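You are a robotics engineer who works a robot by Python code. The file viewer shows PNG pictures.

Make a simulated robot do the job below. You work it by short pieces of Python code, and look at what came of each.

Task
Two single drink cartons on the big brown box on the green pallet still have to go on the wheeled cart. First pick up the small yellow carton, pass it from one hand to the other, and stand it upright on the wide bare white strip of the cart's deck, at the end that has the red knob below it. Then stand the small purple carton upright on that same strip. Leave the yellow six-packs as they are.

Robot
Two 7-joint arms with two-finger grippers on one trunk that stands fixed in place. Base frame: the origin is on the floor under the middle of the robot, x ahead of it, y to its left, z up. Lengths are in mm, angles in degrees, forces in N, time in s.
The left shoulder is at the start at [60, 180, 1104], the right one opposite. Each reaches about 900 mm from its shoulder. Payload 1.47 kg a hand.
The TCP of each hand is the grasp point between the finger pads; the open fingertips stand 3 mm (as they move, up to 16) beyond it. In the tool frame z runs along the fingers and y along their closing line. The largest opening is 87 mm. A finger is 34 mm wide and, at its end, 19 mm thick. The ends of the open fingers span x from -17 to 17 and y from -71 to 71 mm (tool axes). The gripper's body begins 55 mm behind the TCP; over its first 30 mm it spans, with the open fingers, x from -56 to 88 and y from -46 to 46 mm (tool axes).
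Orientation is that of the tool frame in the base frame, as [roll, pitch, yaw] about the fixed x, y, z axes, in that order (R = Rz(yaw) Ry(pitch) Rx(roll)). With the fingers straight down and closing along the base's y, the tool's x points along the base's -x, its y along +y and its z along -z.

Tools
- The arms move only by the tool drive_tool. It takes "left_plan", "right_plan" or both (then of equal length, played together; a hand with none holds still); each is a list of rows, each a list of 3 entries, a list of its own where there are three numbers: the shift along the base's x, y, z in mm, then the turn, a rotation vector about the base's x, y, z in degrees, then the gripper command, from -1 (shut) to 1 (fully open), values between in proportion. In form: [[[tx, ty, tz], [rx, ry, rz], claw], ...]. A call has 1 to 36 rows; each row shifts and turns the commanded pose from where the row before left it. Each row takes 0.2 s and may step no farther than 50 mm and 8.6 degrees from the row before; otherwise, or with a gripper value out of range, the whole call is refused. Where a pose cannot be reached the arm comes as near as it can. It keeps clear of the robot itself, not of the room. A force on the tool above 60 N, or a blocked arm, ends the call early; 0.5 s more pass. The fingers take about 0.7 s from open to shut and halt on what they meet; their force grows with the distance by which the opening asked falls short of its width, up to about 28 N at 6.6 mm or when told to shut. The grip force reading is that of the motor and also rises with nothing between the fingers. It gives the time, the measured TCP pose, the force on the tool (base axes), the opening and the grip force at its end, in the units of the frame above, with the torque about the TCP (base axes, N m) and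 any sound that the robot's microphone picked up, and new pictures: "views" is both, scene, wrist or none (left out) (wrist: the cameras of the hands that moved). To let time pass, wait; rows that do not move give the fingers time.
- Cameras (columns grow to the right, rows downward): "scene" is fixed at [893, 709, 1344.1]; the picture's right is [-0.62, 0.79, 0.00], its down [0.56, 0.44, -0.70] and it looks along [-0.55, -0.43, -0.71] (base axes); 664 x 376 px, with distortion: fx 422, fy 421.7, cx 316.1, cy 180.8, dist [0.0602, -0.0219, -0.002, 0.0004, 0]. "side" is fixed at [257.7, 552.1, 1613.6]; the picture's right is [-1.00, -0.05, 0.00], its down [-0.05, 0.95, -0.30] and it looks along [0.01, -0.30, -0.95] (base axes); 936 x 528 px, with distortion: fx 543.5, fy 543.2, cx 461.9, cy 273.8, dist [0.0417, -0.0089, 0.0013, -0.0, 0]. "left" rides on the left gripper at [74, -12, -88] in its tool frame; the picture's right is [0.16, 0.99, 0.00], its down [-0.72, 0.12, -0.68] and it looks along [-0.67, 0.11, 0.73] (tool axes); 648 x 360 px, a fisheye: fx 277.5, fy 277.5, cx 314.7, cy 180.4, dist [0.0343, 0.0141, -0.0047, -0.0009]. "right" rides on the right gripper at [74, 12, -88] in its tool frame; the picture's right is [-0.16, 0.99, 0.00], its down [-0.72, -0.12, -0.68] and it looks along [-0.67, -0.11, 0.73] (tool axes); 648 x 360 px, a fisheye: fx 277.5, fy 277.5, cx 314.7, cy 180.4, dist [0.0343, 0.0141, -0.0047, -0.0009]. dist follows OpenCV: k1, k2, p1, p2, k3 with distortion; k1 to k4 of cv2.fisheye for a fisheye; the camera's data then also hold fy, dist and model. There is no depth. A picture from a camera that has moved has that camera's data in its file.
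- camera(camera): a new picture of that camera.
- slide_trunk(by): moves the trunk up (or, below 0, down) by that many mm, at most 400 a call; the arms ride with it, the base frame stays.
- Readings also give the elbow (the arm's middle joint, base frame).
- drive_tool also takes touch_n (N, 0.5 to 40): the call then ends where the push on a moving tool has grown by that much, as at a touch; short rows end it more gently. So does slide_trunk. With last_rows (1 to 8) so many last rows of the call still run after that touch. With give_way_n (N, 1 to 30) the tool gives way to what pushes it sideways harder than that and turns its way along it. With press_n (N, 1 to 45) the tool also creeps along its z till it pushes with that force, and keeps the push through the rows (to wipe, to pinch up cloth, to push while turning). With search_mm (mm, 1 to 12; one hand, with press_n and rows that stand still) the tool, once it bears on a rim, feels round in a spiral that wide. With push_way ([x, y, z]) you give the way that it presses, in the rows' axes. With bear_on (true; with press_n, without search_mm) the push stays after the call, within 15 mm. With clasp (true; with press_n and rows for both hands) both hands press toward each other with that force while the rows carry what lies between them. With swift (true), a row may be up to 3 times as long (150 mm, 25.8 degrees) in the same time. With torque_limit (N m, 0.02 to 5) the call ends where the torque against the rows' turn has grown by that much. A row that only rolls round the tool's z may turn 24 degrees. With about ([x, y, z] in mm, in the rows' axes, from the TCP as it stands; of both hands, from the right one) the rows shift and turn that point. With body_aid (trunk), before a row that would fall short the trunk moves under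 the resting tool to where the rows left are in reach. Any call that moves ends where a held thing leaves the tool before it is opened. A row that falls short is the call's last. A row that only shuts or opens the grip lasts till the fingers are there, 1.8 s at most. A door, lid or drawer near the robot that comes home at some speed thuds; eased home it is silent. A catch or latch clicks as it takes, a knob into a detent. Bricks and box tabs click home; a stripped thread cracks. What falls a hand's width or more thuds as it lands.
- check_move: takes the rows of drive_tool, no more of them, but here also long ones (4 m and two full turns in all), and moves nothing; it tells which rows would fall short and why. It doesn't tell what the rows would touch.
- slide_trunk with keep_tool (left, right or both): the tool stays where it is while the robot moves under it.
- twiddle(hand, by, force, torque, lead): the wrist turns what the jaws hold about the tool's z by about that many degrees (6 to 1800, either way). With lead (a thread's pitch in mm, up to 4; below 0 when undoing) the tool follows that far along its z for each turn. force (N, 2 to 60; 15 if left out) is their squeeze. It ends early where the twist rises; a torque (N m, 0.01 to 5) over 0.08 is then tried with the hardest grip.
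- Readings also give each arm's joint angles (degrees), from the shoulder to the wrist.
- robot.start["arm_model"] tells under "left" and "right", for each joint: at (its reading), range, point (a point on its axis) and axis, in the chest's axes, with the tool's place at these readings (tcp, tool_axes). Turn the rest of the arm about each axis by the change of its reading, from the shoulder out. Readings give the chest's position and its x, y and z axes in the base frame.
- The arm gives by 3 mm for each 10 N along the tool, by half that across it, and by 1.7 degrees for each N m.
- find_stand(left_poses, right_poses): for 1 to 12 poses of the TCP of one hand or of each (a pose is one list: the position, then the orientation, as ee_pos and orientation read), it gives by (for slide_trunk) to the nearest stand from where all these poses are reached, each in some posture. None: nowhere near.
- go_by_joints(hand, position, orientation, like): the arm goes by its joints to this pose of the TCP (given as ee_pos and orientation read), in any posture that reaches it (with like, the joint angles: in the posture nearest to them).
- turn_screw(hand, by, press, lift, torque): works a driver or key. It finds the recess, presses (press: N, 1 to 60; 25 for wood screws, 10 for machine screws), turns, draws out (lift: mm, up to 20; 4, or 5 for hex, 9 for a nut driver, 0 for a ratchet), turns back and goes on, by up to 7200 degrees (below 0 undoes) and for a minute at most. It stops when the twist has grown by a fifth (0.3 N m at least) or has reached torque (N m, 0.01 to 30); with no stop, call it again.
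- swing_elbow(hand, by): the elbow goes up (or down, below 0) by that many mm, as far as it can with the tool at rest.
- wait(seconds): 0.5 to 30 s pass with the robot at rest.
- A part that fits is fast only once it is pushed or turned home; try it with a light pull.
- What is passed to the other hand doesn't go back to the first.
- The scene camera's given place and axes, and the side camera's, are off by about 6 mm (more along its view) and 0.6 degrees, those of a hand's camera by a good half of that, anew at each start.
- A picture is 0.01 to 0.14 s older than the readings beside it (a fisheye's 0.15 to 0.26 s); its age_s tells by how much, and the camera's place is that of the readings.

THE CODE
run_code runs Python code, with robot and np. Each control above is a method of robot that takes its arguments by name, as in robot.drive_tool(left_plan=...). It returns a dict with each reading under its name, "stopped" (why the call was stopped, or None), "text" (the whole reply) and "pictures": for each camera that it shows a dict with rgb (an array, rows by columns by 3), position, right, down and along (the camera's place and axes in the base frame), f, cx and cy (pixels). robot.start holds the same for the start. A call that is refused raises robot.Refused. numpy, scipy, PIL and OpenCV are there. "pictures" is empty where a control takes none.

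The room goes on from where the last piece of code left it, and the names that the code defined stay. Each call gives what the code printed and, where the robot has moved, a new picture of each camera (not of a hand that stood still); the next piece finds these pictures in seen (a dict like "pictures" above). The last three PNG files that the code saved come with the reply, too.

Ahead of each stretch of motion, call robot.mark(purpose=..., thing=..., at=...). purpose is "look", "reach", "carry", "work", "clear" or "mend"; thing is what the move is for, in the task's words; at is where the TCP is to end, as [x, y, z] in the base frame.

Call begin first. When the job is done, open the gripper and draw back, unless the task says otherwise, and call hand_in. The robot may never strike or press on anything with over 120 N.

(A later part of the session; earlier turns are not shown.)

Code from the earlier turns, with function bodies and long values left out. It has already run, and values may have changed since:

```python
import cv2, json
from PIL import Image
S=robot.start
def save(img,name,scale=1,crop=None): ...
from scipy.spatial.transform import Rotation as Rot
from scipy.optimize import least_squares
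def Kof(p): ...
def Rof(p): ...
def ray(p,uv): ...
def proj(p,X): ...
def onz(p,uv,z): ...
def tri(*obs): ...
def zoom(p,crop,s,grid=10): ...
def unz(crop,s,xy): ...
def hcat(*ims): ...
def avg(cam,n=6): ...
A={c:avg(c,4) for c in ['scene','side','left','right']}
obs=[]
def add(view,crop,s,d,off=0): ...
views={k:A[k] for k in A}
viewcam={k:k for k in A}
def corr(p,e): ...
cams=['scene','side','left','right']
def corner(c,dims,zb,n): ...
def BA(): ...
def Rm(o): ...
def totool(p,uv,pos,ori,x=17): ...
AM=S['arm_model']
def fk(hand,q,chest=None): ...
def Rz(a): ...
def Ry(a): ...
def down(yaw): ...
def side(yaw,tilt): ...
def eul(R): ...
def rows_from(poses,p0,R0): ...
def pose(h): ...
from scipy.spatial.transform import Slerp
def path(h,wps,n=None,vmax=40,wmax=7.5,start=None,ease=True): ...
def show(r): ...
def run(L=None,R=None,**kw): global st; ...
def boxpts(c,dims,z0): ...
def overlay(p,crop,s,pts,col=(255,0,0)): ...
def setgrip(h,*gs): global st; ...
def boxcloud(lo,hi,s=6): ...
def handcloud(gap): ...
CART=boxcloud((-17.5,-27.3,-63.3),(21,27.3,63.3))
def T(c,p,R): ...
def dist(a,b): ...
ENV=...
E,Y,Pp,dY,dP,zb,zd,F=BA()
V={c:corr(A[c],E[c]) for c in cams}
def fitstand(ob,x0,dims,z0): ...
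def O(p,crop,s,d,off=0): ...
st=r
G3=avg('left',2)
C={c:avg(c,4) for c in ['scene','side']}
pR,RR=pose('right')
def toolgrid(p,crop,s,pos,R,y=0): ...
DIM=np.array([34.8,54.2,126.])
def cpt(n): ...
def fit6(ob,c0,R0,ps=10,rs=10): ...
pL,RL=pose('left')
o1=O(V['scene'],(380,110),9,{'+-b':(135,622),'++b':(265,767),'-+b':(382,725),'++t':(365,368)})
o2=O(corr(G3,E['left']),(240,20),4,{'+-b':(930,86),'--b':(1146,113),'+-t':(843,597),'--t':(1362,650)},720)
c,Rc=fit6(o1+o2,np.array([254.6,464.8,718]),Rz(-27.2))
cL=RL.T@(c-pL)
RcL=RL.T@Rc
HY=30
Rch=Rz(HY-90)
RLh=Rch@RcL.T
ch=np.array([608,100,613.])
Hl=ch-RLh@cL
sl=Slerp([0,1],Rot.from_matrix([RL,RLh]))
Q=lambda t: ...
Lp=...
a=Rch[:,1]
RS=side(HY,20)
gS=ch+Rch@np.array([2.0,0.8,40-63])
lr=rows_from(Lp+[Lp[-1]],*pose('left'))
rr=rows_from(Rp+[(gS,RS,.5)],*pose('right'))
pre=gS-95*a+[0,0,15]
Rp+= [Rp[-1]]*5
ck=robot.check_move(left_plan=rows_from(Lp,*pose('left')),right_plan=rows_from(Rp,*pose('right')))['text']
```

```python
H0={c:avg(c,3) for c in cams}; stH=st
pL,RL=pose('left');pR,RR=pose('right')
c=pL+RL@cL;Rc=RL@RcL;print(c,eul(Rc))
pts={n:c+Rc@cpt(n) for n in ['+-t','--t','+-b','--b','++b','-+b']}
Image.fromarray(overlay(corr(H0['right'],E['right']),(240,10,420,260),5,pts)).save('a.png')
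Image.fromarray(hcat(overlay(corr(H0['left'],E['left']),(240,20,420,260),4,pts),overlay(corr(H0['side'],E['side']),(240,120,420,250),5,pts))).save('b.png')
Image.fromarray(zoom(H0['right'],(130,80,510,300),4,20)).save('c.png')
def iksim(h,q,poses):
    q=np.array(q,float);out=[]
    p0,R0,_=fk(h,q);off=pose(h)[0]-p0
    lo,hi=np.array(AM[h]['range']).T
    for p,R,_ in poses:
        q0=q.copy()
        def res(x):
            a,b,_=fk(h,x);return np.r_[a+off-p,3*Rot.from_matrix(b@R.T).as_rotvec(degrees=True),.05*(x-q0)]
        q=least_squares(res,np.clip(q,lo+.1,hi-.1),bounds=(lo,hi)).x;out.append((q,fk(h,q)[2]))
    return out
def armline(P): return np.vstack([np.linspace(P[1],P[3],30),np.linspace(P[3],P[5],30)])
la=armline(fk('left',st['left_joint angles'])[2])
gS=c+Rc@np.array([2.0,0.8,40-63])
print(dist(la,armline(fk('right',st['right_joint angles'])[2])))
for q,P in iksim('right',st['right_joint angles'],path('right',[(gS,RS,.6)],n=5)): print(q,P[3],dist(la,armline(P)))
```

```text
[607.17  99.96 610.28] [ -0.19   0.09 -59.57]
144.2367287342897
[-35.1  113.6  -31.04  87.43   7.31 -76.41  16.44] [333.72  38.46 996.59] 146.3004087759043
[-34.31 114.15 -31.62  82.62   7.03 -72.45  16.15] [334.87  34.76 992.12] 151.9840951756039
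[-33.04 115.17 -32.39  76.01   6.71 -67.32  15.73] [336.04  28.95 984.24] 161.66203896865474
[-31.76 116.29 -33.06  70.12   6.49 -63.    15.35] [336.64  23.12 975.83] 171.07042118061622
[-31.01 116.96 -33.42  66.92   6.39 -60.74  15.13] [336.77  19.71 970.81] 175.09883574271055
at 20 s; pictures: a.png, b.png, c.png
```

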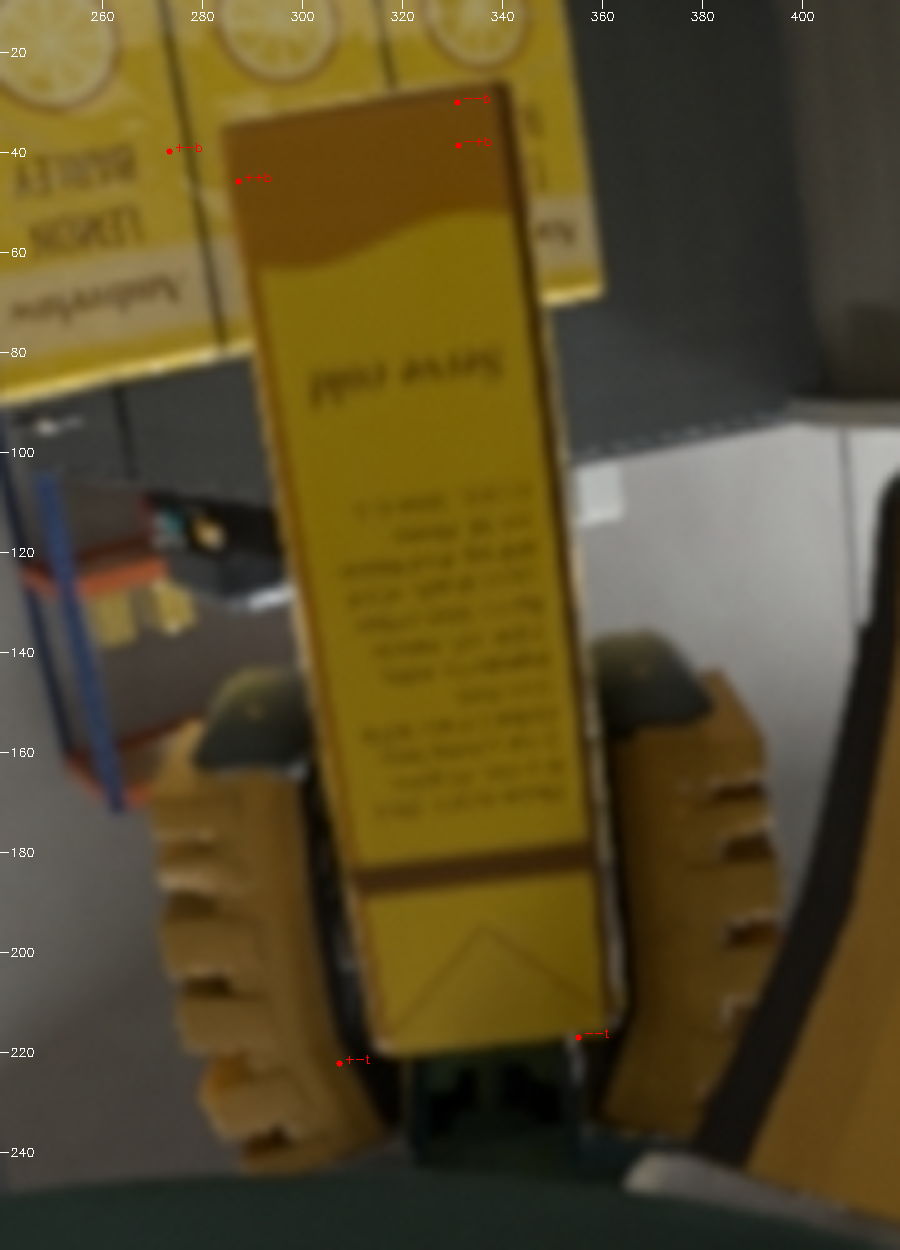

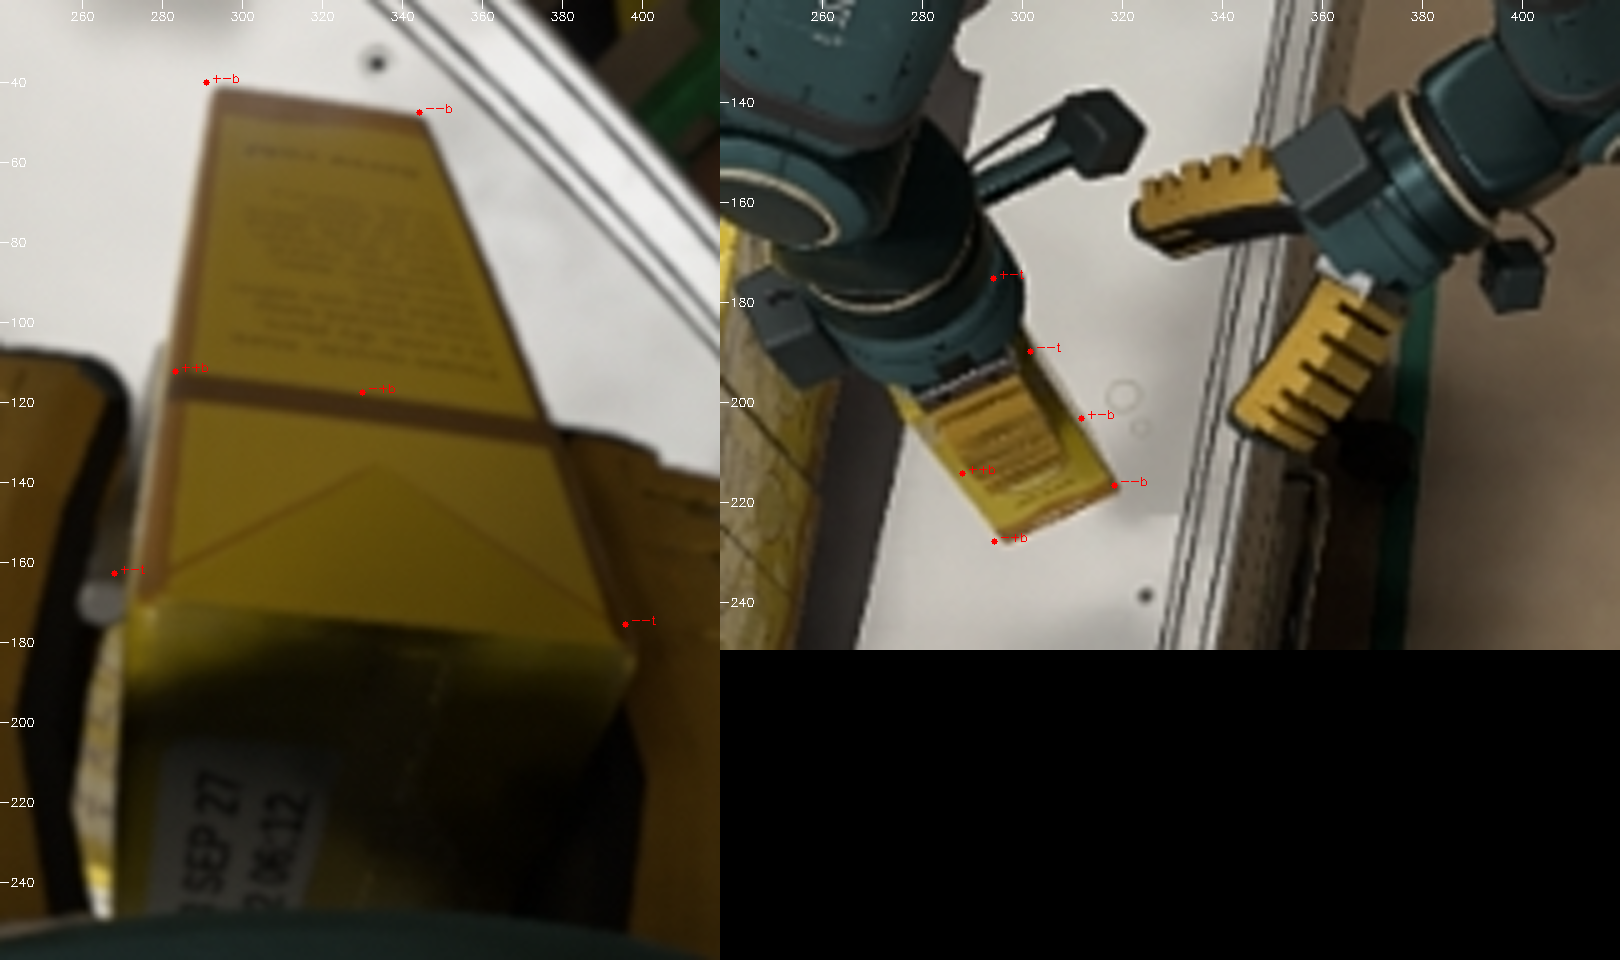

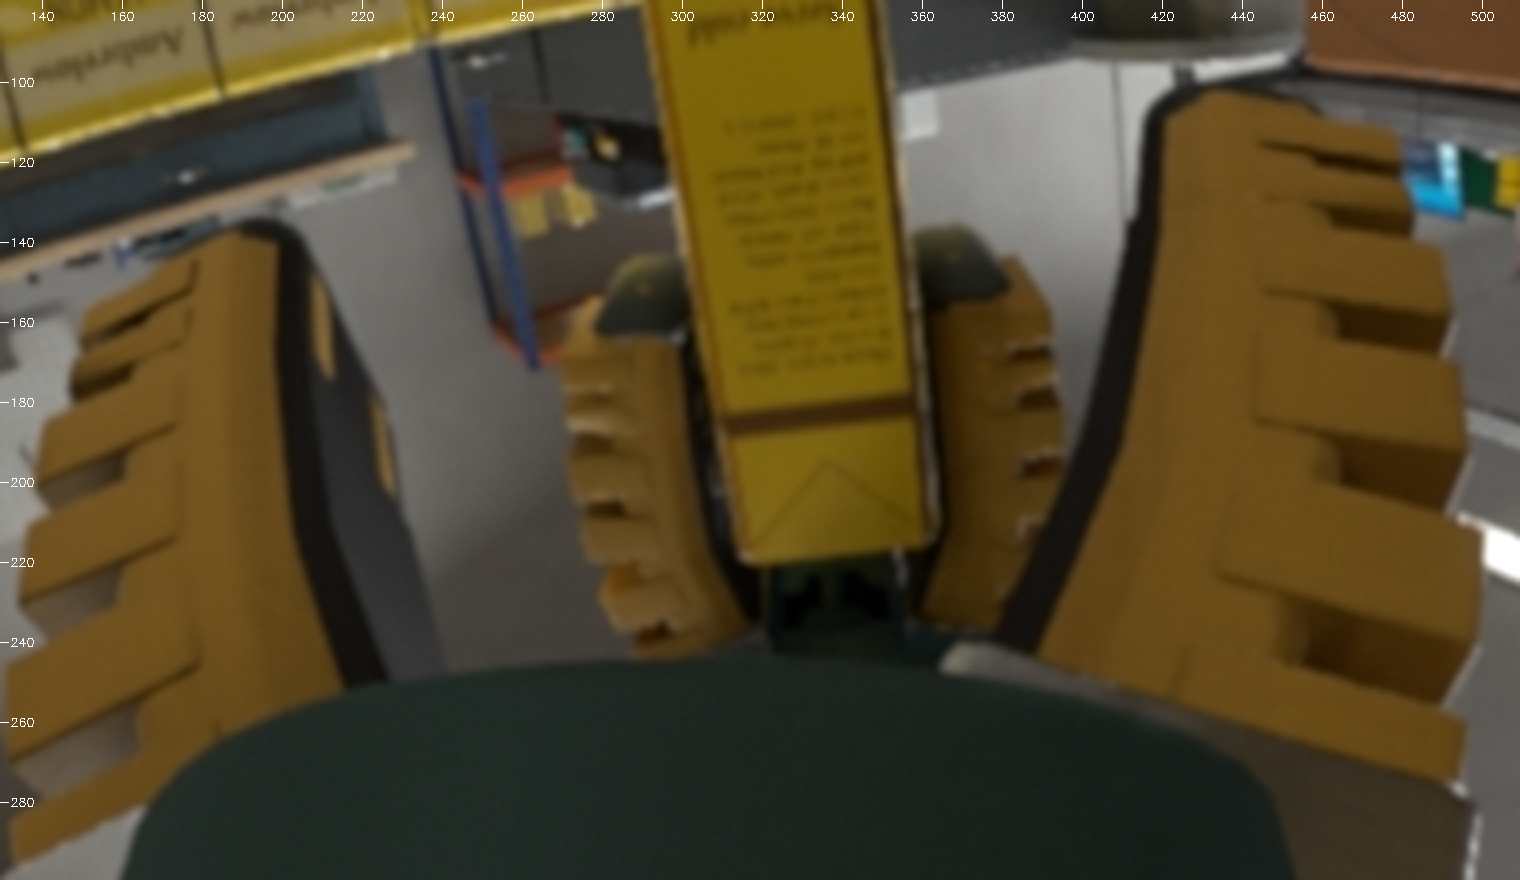

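```python
SYM={'right':[(unz((130,80),4,a_),unz((130,80),4,b_)) for a_,b_ in [((195,660),(1218,575)),((172,537),(1253,420)),((172,425),(1262,288)),((8,760),(1478,643)),((20,605),(1465,452)),((37,485),(1448,312))]],
     'left':[(unz((120,80),4,a_),unz((120,80),4,b_)) for a_,b_ in [((325,590),(1277,672)),((285,440),(1298,550)),((280,315),(1302,440)),((85,650),(1470,765)),((90,470),(1452,612)),((102,342),(1438,495))]]}
def toolcam(h):
    p=dict(H0[h]);pos=np.array(stH[h+'_ee_pos']);R=Rm(stH[h+'_orientation'])
    p['position']=R.T@(p['position']-pos)
    for k in('right','down','along'):p[k]=R.T@p[k]
    return p
TC={h:toolcam(h) for h in('left','right')}
for h in TC:
    print(h,TC[h]['position'],TC[h]['along'])
    for e in (np.zeros(6),E[h]):
        p=corr(TC[h],e)
        print(np.array([np.r_[totool(p,a_,[0,0,0],[0,0,0])[1:],totool(p,b_,[0,0,0],[0,0,0])[1:]] for a_,b_ in SYM[h]]).T)
HO=[('right',)+x for x in O(H0['right'],(240,10),5,{'+-b':(220,124),'--b':(512,78),'+-t':(375,1060),'--t':(628,1033)})]+\
   [('left',)+x for x in O(H0['left'],(240,20),4,{'+-b':(212,86),'--b':(428,115),'+-t':(123,592),'--t':(642,650)})]+\
   [('side',)+x for x in O(H0['side'],(240,120),5,{'--b':(1120,490),'-+b':(1001,546)},720)]
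def BA2():
    free=sorted(F)
    x0=np.concatenate([np.ravel([E[k] for k in cams]),Y,Pp,dY,dP,[zb,zd],c,np.zeros(3),np.tile([35,-30.],12),np.ravel([F[n] for n in free])])
    def un(x):
        return {k:x[6*i:6*i+6] for i,k in enumerate(cams)},x[24:27],x[27:30],x[30:33],x[33:36],x[36],x[37],dict(zip(free,x[68:].reshape(-1,3))),x[38:41],Rot.from_rotvec(x[41:44],degrees=True).as_matrix()@Rc,x[44:68].reshape(2,6,2)
    def res(x):
        E,Y,Pp,dy,dp,zb,zd,F,cc,RR_,sy=un(x); r=[]
        V={v:corr(views[v],E[viewcam[v]]) for v in views}
        for v,n,uv in obs:
            X=corner(Y,dy,zb,n) if n[0]=='Y' else corner(Pp,dp,zb,n) if n[0]=='P' else F[n]
            r+=list((proj(V[v],X)[0]-uv)/(1.2 if v in('L1','L2') else 0.5))
        for k,p,n,uv in HO: r+=list((proj(corr(p,E[k]),cc+RR_@(cpt(n)/DIM*dy))[0]-uv)/(.5 if k=='side' else 1.2))
        for i,h in enumerate(SYM):
            p=corr(TC[h],E[h])
            for (a_,b_),(y,z) in zip(SYM[h],sy[i]): r+=list(proj(p,[17,-y,z])[0]-a_)+list(proj(p,[17,y,z])[0]-b_)
        for k in cams:
            s=np.array([3.5,3.5,8,.35,.35,.35]) if k in('scene','side') else np.array([2,2,3,.2,.2,.2])
            r+=list(E[k]/s)
        for n in free:
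            if n[0]=='d': r.append((F[n][2]-zd)/1.)
            if n[0]=='b': r.append((F[n][2]-zb)/1.)
        r.append((F['ydot'][2]-zb-dy[2])/.5); r.append((F['pdot'][2]-zb-dp[2])/.5)
        r+=list(np.ravel(sy[0]-sy[1])/1.0)
        return np.array(r)
    s=least_squares(res,x0,loss='soft_l1',f_scale=2,x_scale='jac');print('cost',s.cost);return un(s.x)
E,Y,Pp,dY,dP,zb,zd,F,c2,Rc2,sy=BA2()
print(E);print('Y',Y,dY,'P',Pp,dP,'zb',zb,'zd',zd);print(c2,eul(Rc2),c);print(F['d2'],F['d3'])
V={k:corr(A[k],E[k]) for k in cams}
```

```text
left [ 72.73 -12.17 -89.09] [-0.67  0.11  0.74]
[[-31.68 -38.15 -43.07 -45.4  -51.27 -56.44]
 [-49.56 -37.45 -24.29 -56.7  -42.67 -29.79]
 [ 31.61  37.51  42.84  46.09  50.87  55.94]
 [-49.41 -37.72 -24.68 -57.18 -43.13 -29.77]]
[[-31.08 -37.16 -41.77 -44.06 -49.57 -54.41]
 [-53.62 -42.13 -29.61 -60.37 -47.07 -34.84]
 [ 29.08  34.79  39.98  42.86  47.54  52.5 ]
 [-53.58 -42.43 -29.96 -61.02 -47.61 -34.83]]
right [ 74.57  11.24 -88.34] [-0.67 -0.1   0.73]
[[-38.53 -45.67 -51.73 -53.33 -59.77 -65.66]
 [-46.31 -33.59 -19.17 -55.22 -40.03 -25.26]
 [ 33.23  40.07  46.24  48.66  55.14  61.4 ]
 [-46.92 -33.68 -18.82 -55.31 -39.64 -24.45]]
[[-31.99 -38.41 -43.82 -45.55 -51.3  -56.56]
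 [-47.87 -36.31 -23.23 -55.89 -42.08 -28.67]
 [ 33.25  39.48  45.08  47.25  53.12  58.79]
 [-48.72 -36.76 -23.38 -56.38 -42.22 -28.53]]
cost 59.699888060715864
{'scene': array([-1.91,  2.15,  9.71,  0.68,  0.12, -0.15]), 'side': array([ 0.72,  1.16, -1.24, -0.16, -0.33, -0.3 ]), 'left': array([-0.18,  3.64,  0.42, -0.1 , -0.27,  0.09]), 'right': array([ 1.87,  6.36,  6.54,  0.04,  0.09, -0.06])}
Y [204.7  575.49 -17.68] [ 35.01  54.6  127.15] P [434.7  400.74   9.99] [ 34.67  54.09 127.2 ] zb 631.8338894754526 zd 451.26892913429293
[605.86 101.82 612.8 ] [  0.01   0.59 -59.94] [607.17  99.96 610.28]
[576.11 -83.52 451.36] [584.23 112.41 451.34]
at 20 s; pictures: none, as the robot has not moved
```

```python
gS=np.r_[c2[:2],611.3]+Rc2@np.array([2.0,0.8,-23.3])
RS=side(30.2,20)
robot.mark(purpose='reach',thing='small yellow carton, from the left hand',at=gS.tolist())
r=run(R=path('right',[(gS,RS,.45)],n=7))
print(gS)
H1={k:avg(k,3) for k in cams}
Image.fromarray(zoom(H1['right'],(130,0,510,300),4,20)).save('a.png')
Image.fromarray(hcat(zoom(H1['left'],(200,0,450,260),4,20),zoom(H1['side'],(250,130,380,250),7,20))).save('b.png')
```

```text
t 22.4 stopped None
left [604.7, 99.1, 638.1] [178.9, -0.5, -150.4] F [0.8, -0.1, -2.1] M [0.0, 0.04, 0.01] gap 35.8 29.2 q [-11.7, 86.7, -21.8, 69.5, 2.9, 28.7, 36.6] elbow [421.9, 116.3, 1114.1]
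right [607.5, 101.3, 587.4] [-179.6, 70.1, -149.0] F [-0.8, 0.2, 0.1] M [0.02, 0.0, 0.05] gap 63.5 3.4 q [-25.4, 114.0, -26.4, 67.0, 0.3, -61.2, 7.7] elbow [352.8, -4.2, 979.0]
chest [29.8, 0.6, 1104.4] {"right joints allow a turn about the tool's z of": [220.0, -190.0]}
[607.44 100.7  587.98]
at 22 s; pictures: scene, right, side, a.png, b.png
```

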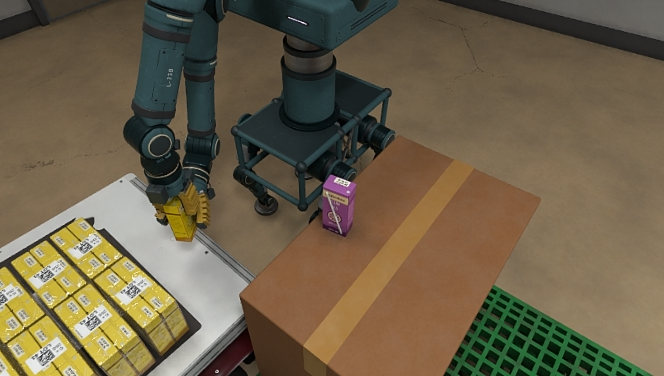

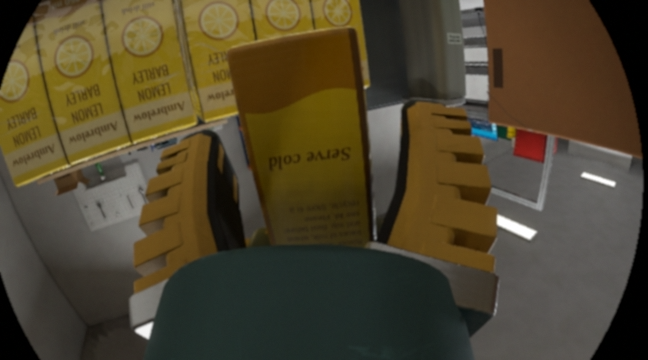

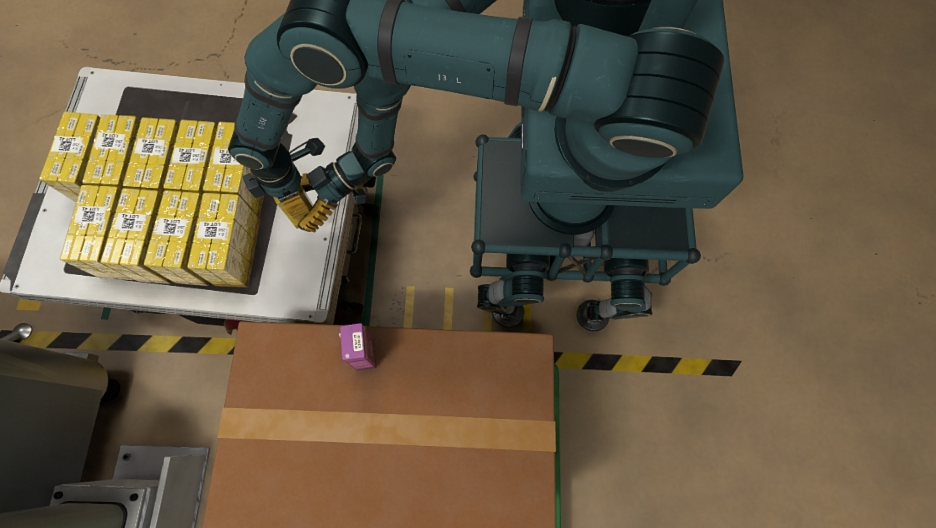

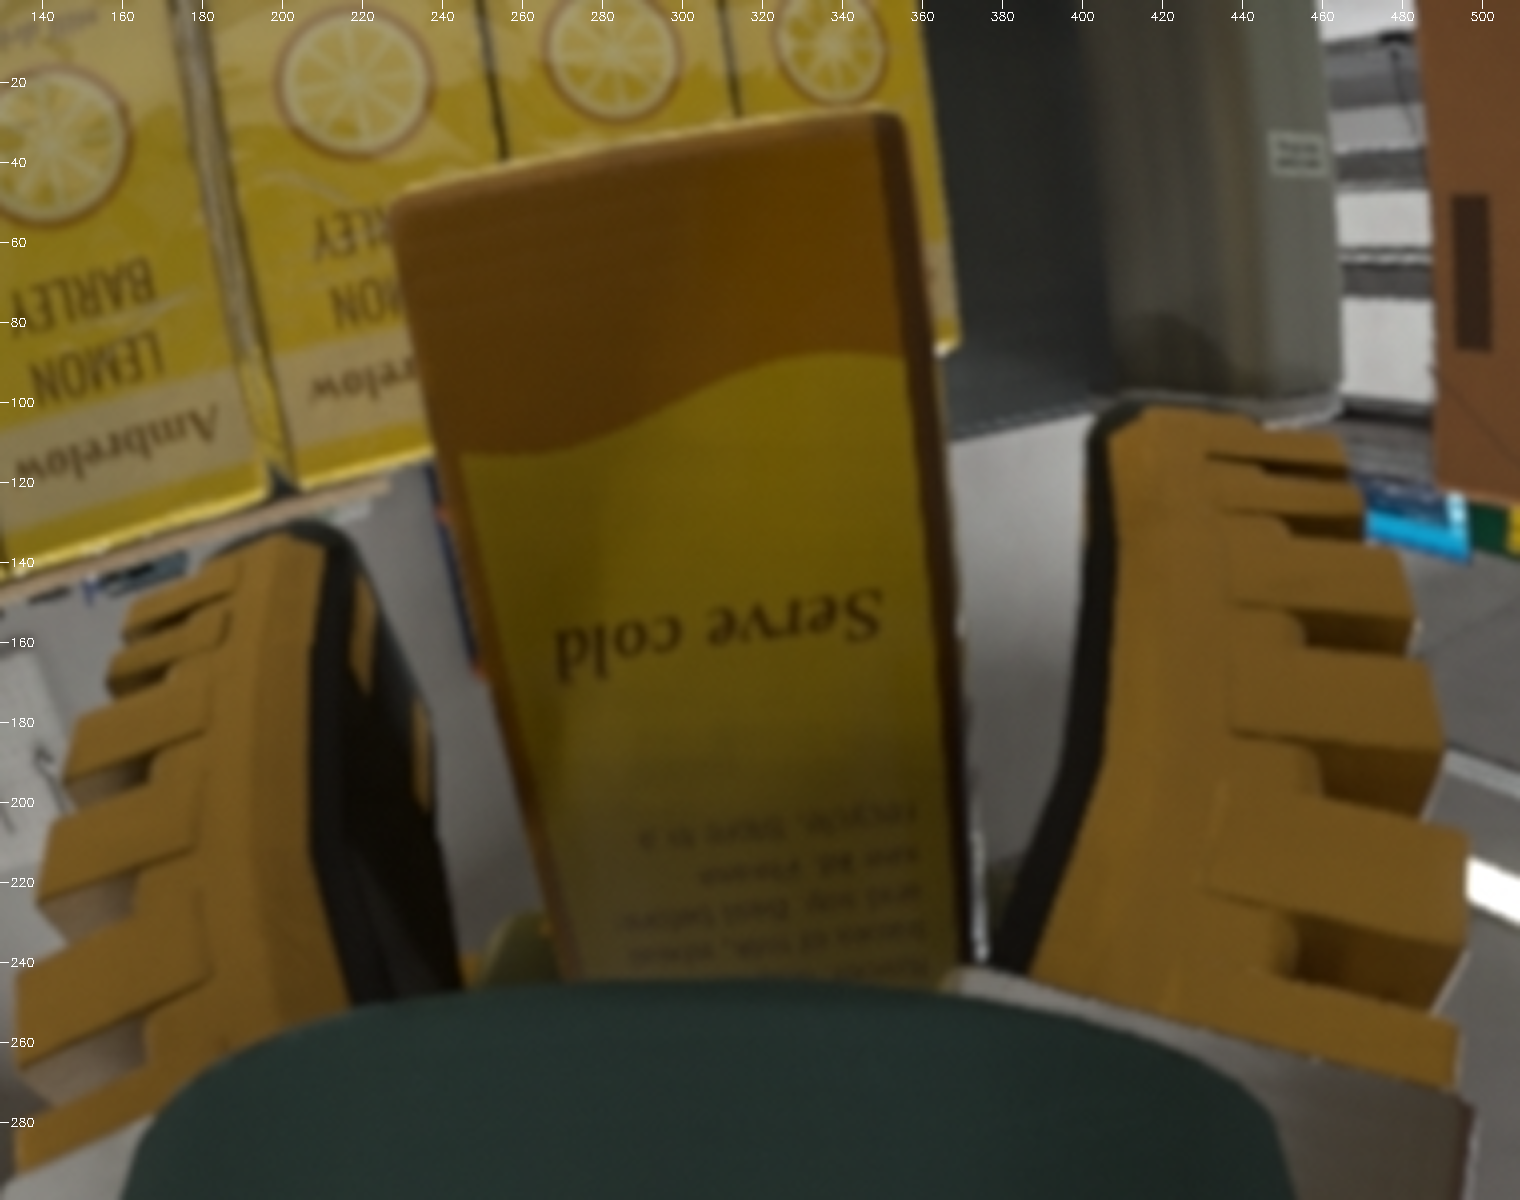

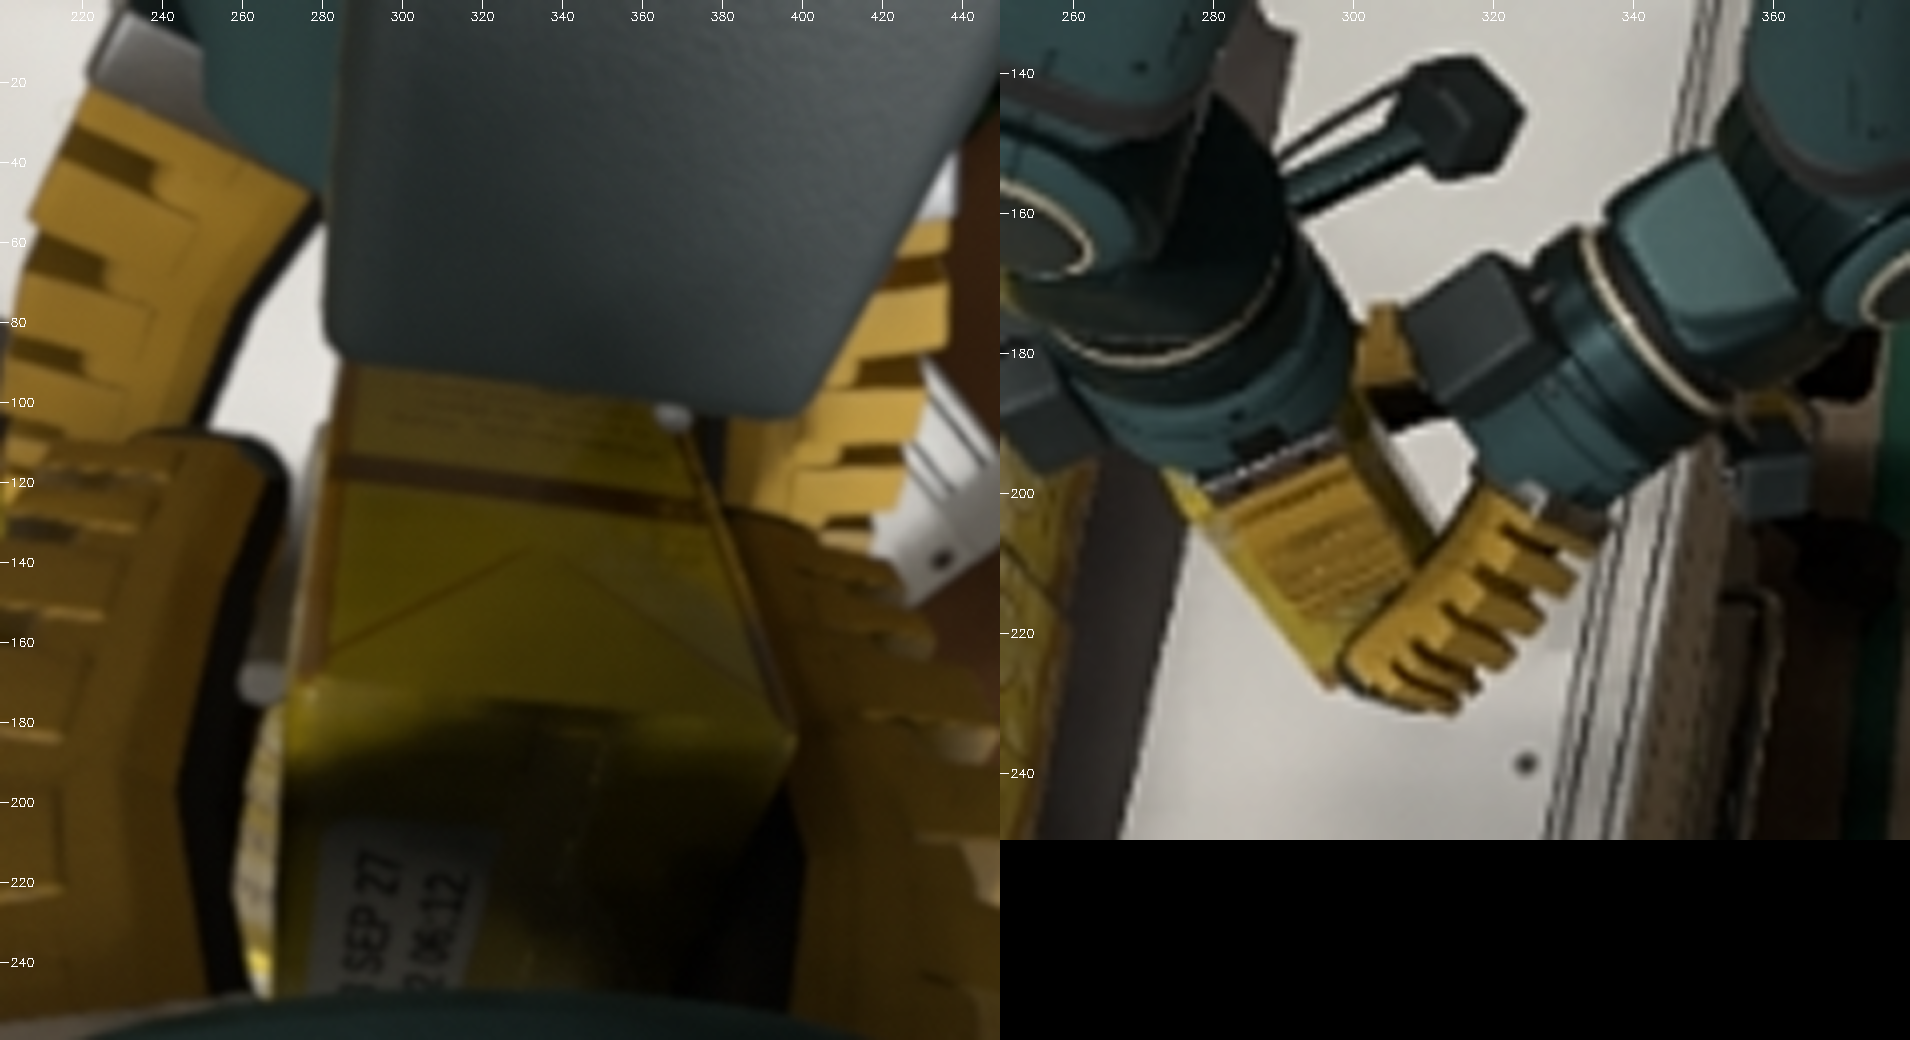

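```python
pR,RR=pose('right')
def edgefit(p,crop,s,corners,edges,c0,R0):
    ob=O(p,crop,s,corners)
    def res(x):
        R=Rot.from_rotvec(x[3:],degrees=True).as_matrix()@R0;r=[]
        for _,n,uv in ob: r+=list(proj(p,x[:3]+R@cpt(n))[0]-uv)
        for n,xy in edges:
            o,d=ray(p,unz(crop,s,xy));A_=x[:3]+R@cpt(n+'b');nn=np.cross(A_-o,R[:,2]);r.append(277*nn@d/np.linalg.norm(nn))
        return np.r_[r,(x[:3]-c0)/10,x[3:]/1.]
    s_=least_squares(res,np.r_[c0,0,0,0]);return s_.x[:3],Rot.from_rotvec(s_.x[3:],degrees=True).as_matrix()@R0
for e in (E['right'],np.array([2.4,0,0,0,0,0])):
    c3,R3=edgefit(corr(H1['right'],e),(130,0),4,{'+-b':(385,192),'--b':(903,103)},[('+-',(565,978)),('--',(988,960)),('+-',(470,620)),('--',(960,600))],c2,Rc2)
    print(c3,eul(R3),'TCP in carton',R3.T@(pR-c3))
```

```text
[602.12 100.66 610.1 ] [  0.28   0.02 -60.08] TCP in carton [  2.14   4.87 -22.72]
[598.08 100.74 601.85] [  0.28  -0.06 -60.08] TCP in carton [  4.2    8.38 -14.49]
at 22 s; pictures: none, as the robot has not moved
```

```python
r=setgrip('right',-1)
H2={k:avg(k,3) for k in cams}
Image.fromarray(hcat(zoom(H2['right'],(130,0,510,300),3,20),zoom(H2['left'],(200,0,450,260),3,20))).save('a.png')
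```

```text
t 23.5 stopped None
left [604.8, 99.1, 637.9] [178.8, -0.3, -150.7] F [0.0, 0.7, -2.9] M [-0.02, -0.03, -0.13] gap 35.8 29.0 q [-11.6, 86.7, -21.8, 69.6, 2.8, 28.6, 36.4] elbow [420.1, 119.5, 1114.0]
right [607.2, 101.3, 587.4] [-179.9, 70.0, -149.5] F [-0.4, 0.5, 0.7] M [0.03, 0.02, 0.12] gap 36.5 28.2 q [-25.4, 113.9, -26.3, 67.1, 0.3, -61.3, 7.8] elbow [352.8, -4.2, 979.0]
chest [29.8, 0.6, 1104.4] {'left_mean force': [0.08, 0.42, -2.81], 'right_mean force': [-0.53, -0.3, 0.4], "right joints allow a turn about the tool's z of": [220.0, -190.0]}
at 24 s; pictures: scene, right, side, a.png
```

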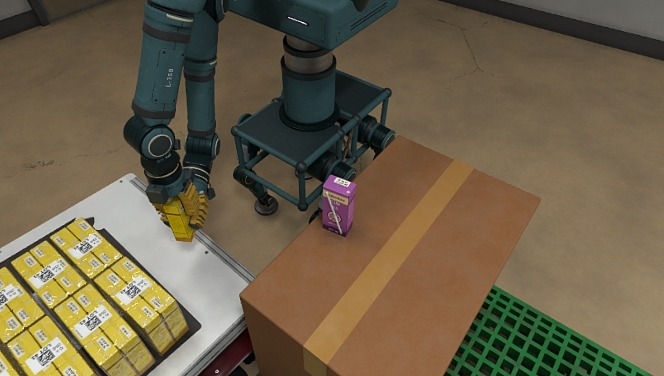

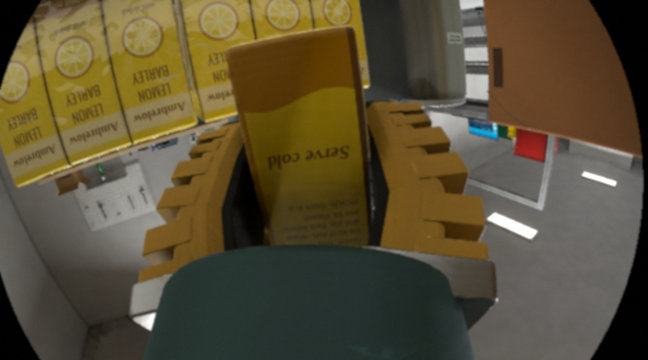

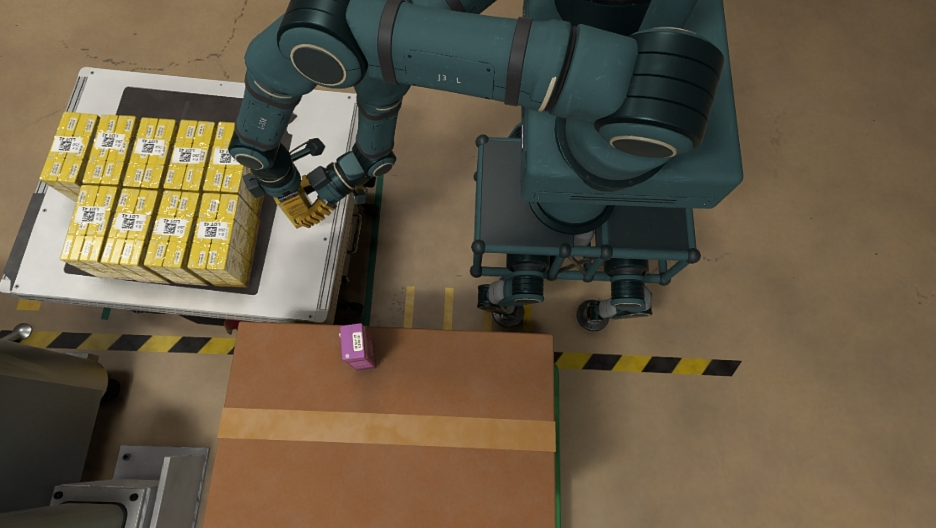

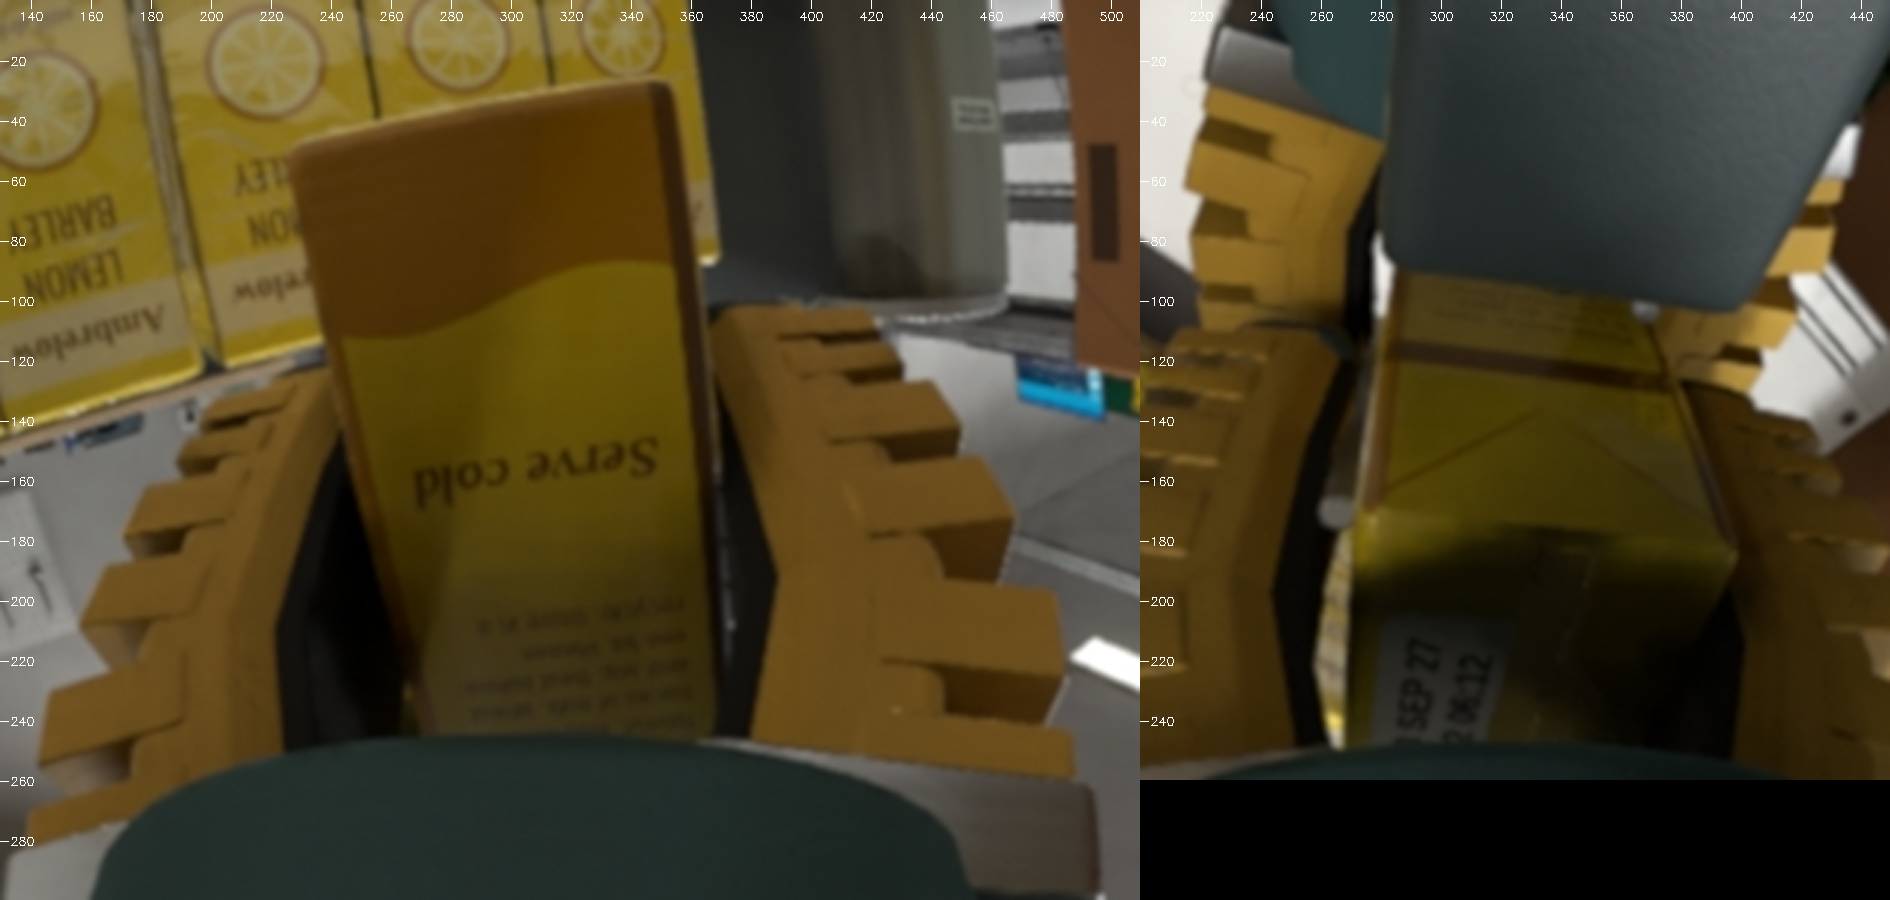

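```python
pL,RL=pose('left')
robot.mark(purpose='clear',thing='small yellow carton (left hand lets go)',at=(pL+[0,0,90]).tolist())
r=setgrip('left',0.5)
H3={k:avg(k,3) for k in cams}
Image.fromarray(hcat(zoom(H3['right'],(130,0,510,300),3,20),zoom(H3['left'],(200,0,450,260),3,20))).save('a.png')
Image.fromarray(hcat(zoom(H3['side'],(320,305,400,385),10),zoom(H3['scene'],(300,165,380,245),10))).save('b.png')
```

```text
t 24.3 stopped None
left [605.8, 98.9, 639.2] [178.8, -0.3, -150.7] F [0.5, -0.2, 0.1] M [0.0, -0.01, -0.01] gap 66.5 2.8 q [-11.7, 86.6, -21.8, 69.6, 2.8, 28.7, 36.4] elbow [420.1, 119.5, 1114.0]
right [607.3, 99.8, 586.5] [-179.8, 69.9, -149.6] F [-0.5, -0.4, -0.6] M [0.04, 0.01, 0.01] gap 36.5 28.2 q [-25.4, 114.1, -26.2, 66.9, 0.6, -61.1, 7.6] elbow [354.9, -2.0, 979.7]
chest [29.8, 0.6, 1104.4] {'left_mean force': [0.18, 0.19, -1.33], 'right_mean force': [-0.03, 0.1, 0.35], "left joints allow a turn about the tool's z of": [250.0, -150.0]}
at 24 s; pictures: scene, left, side, a.png, b.png
```

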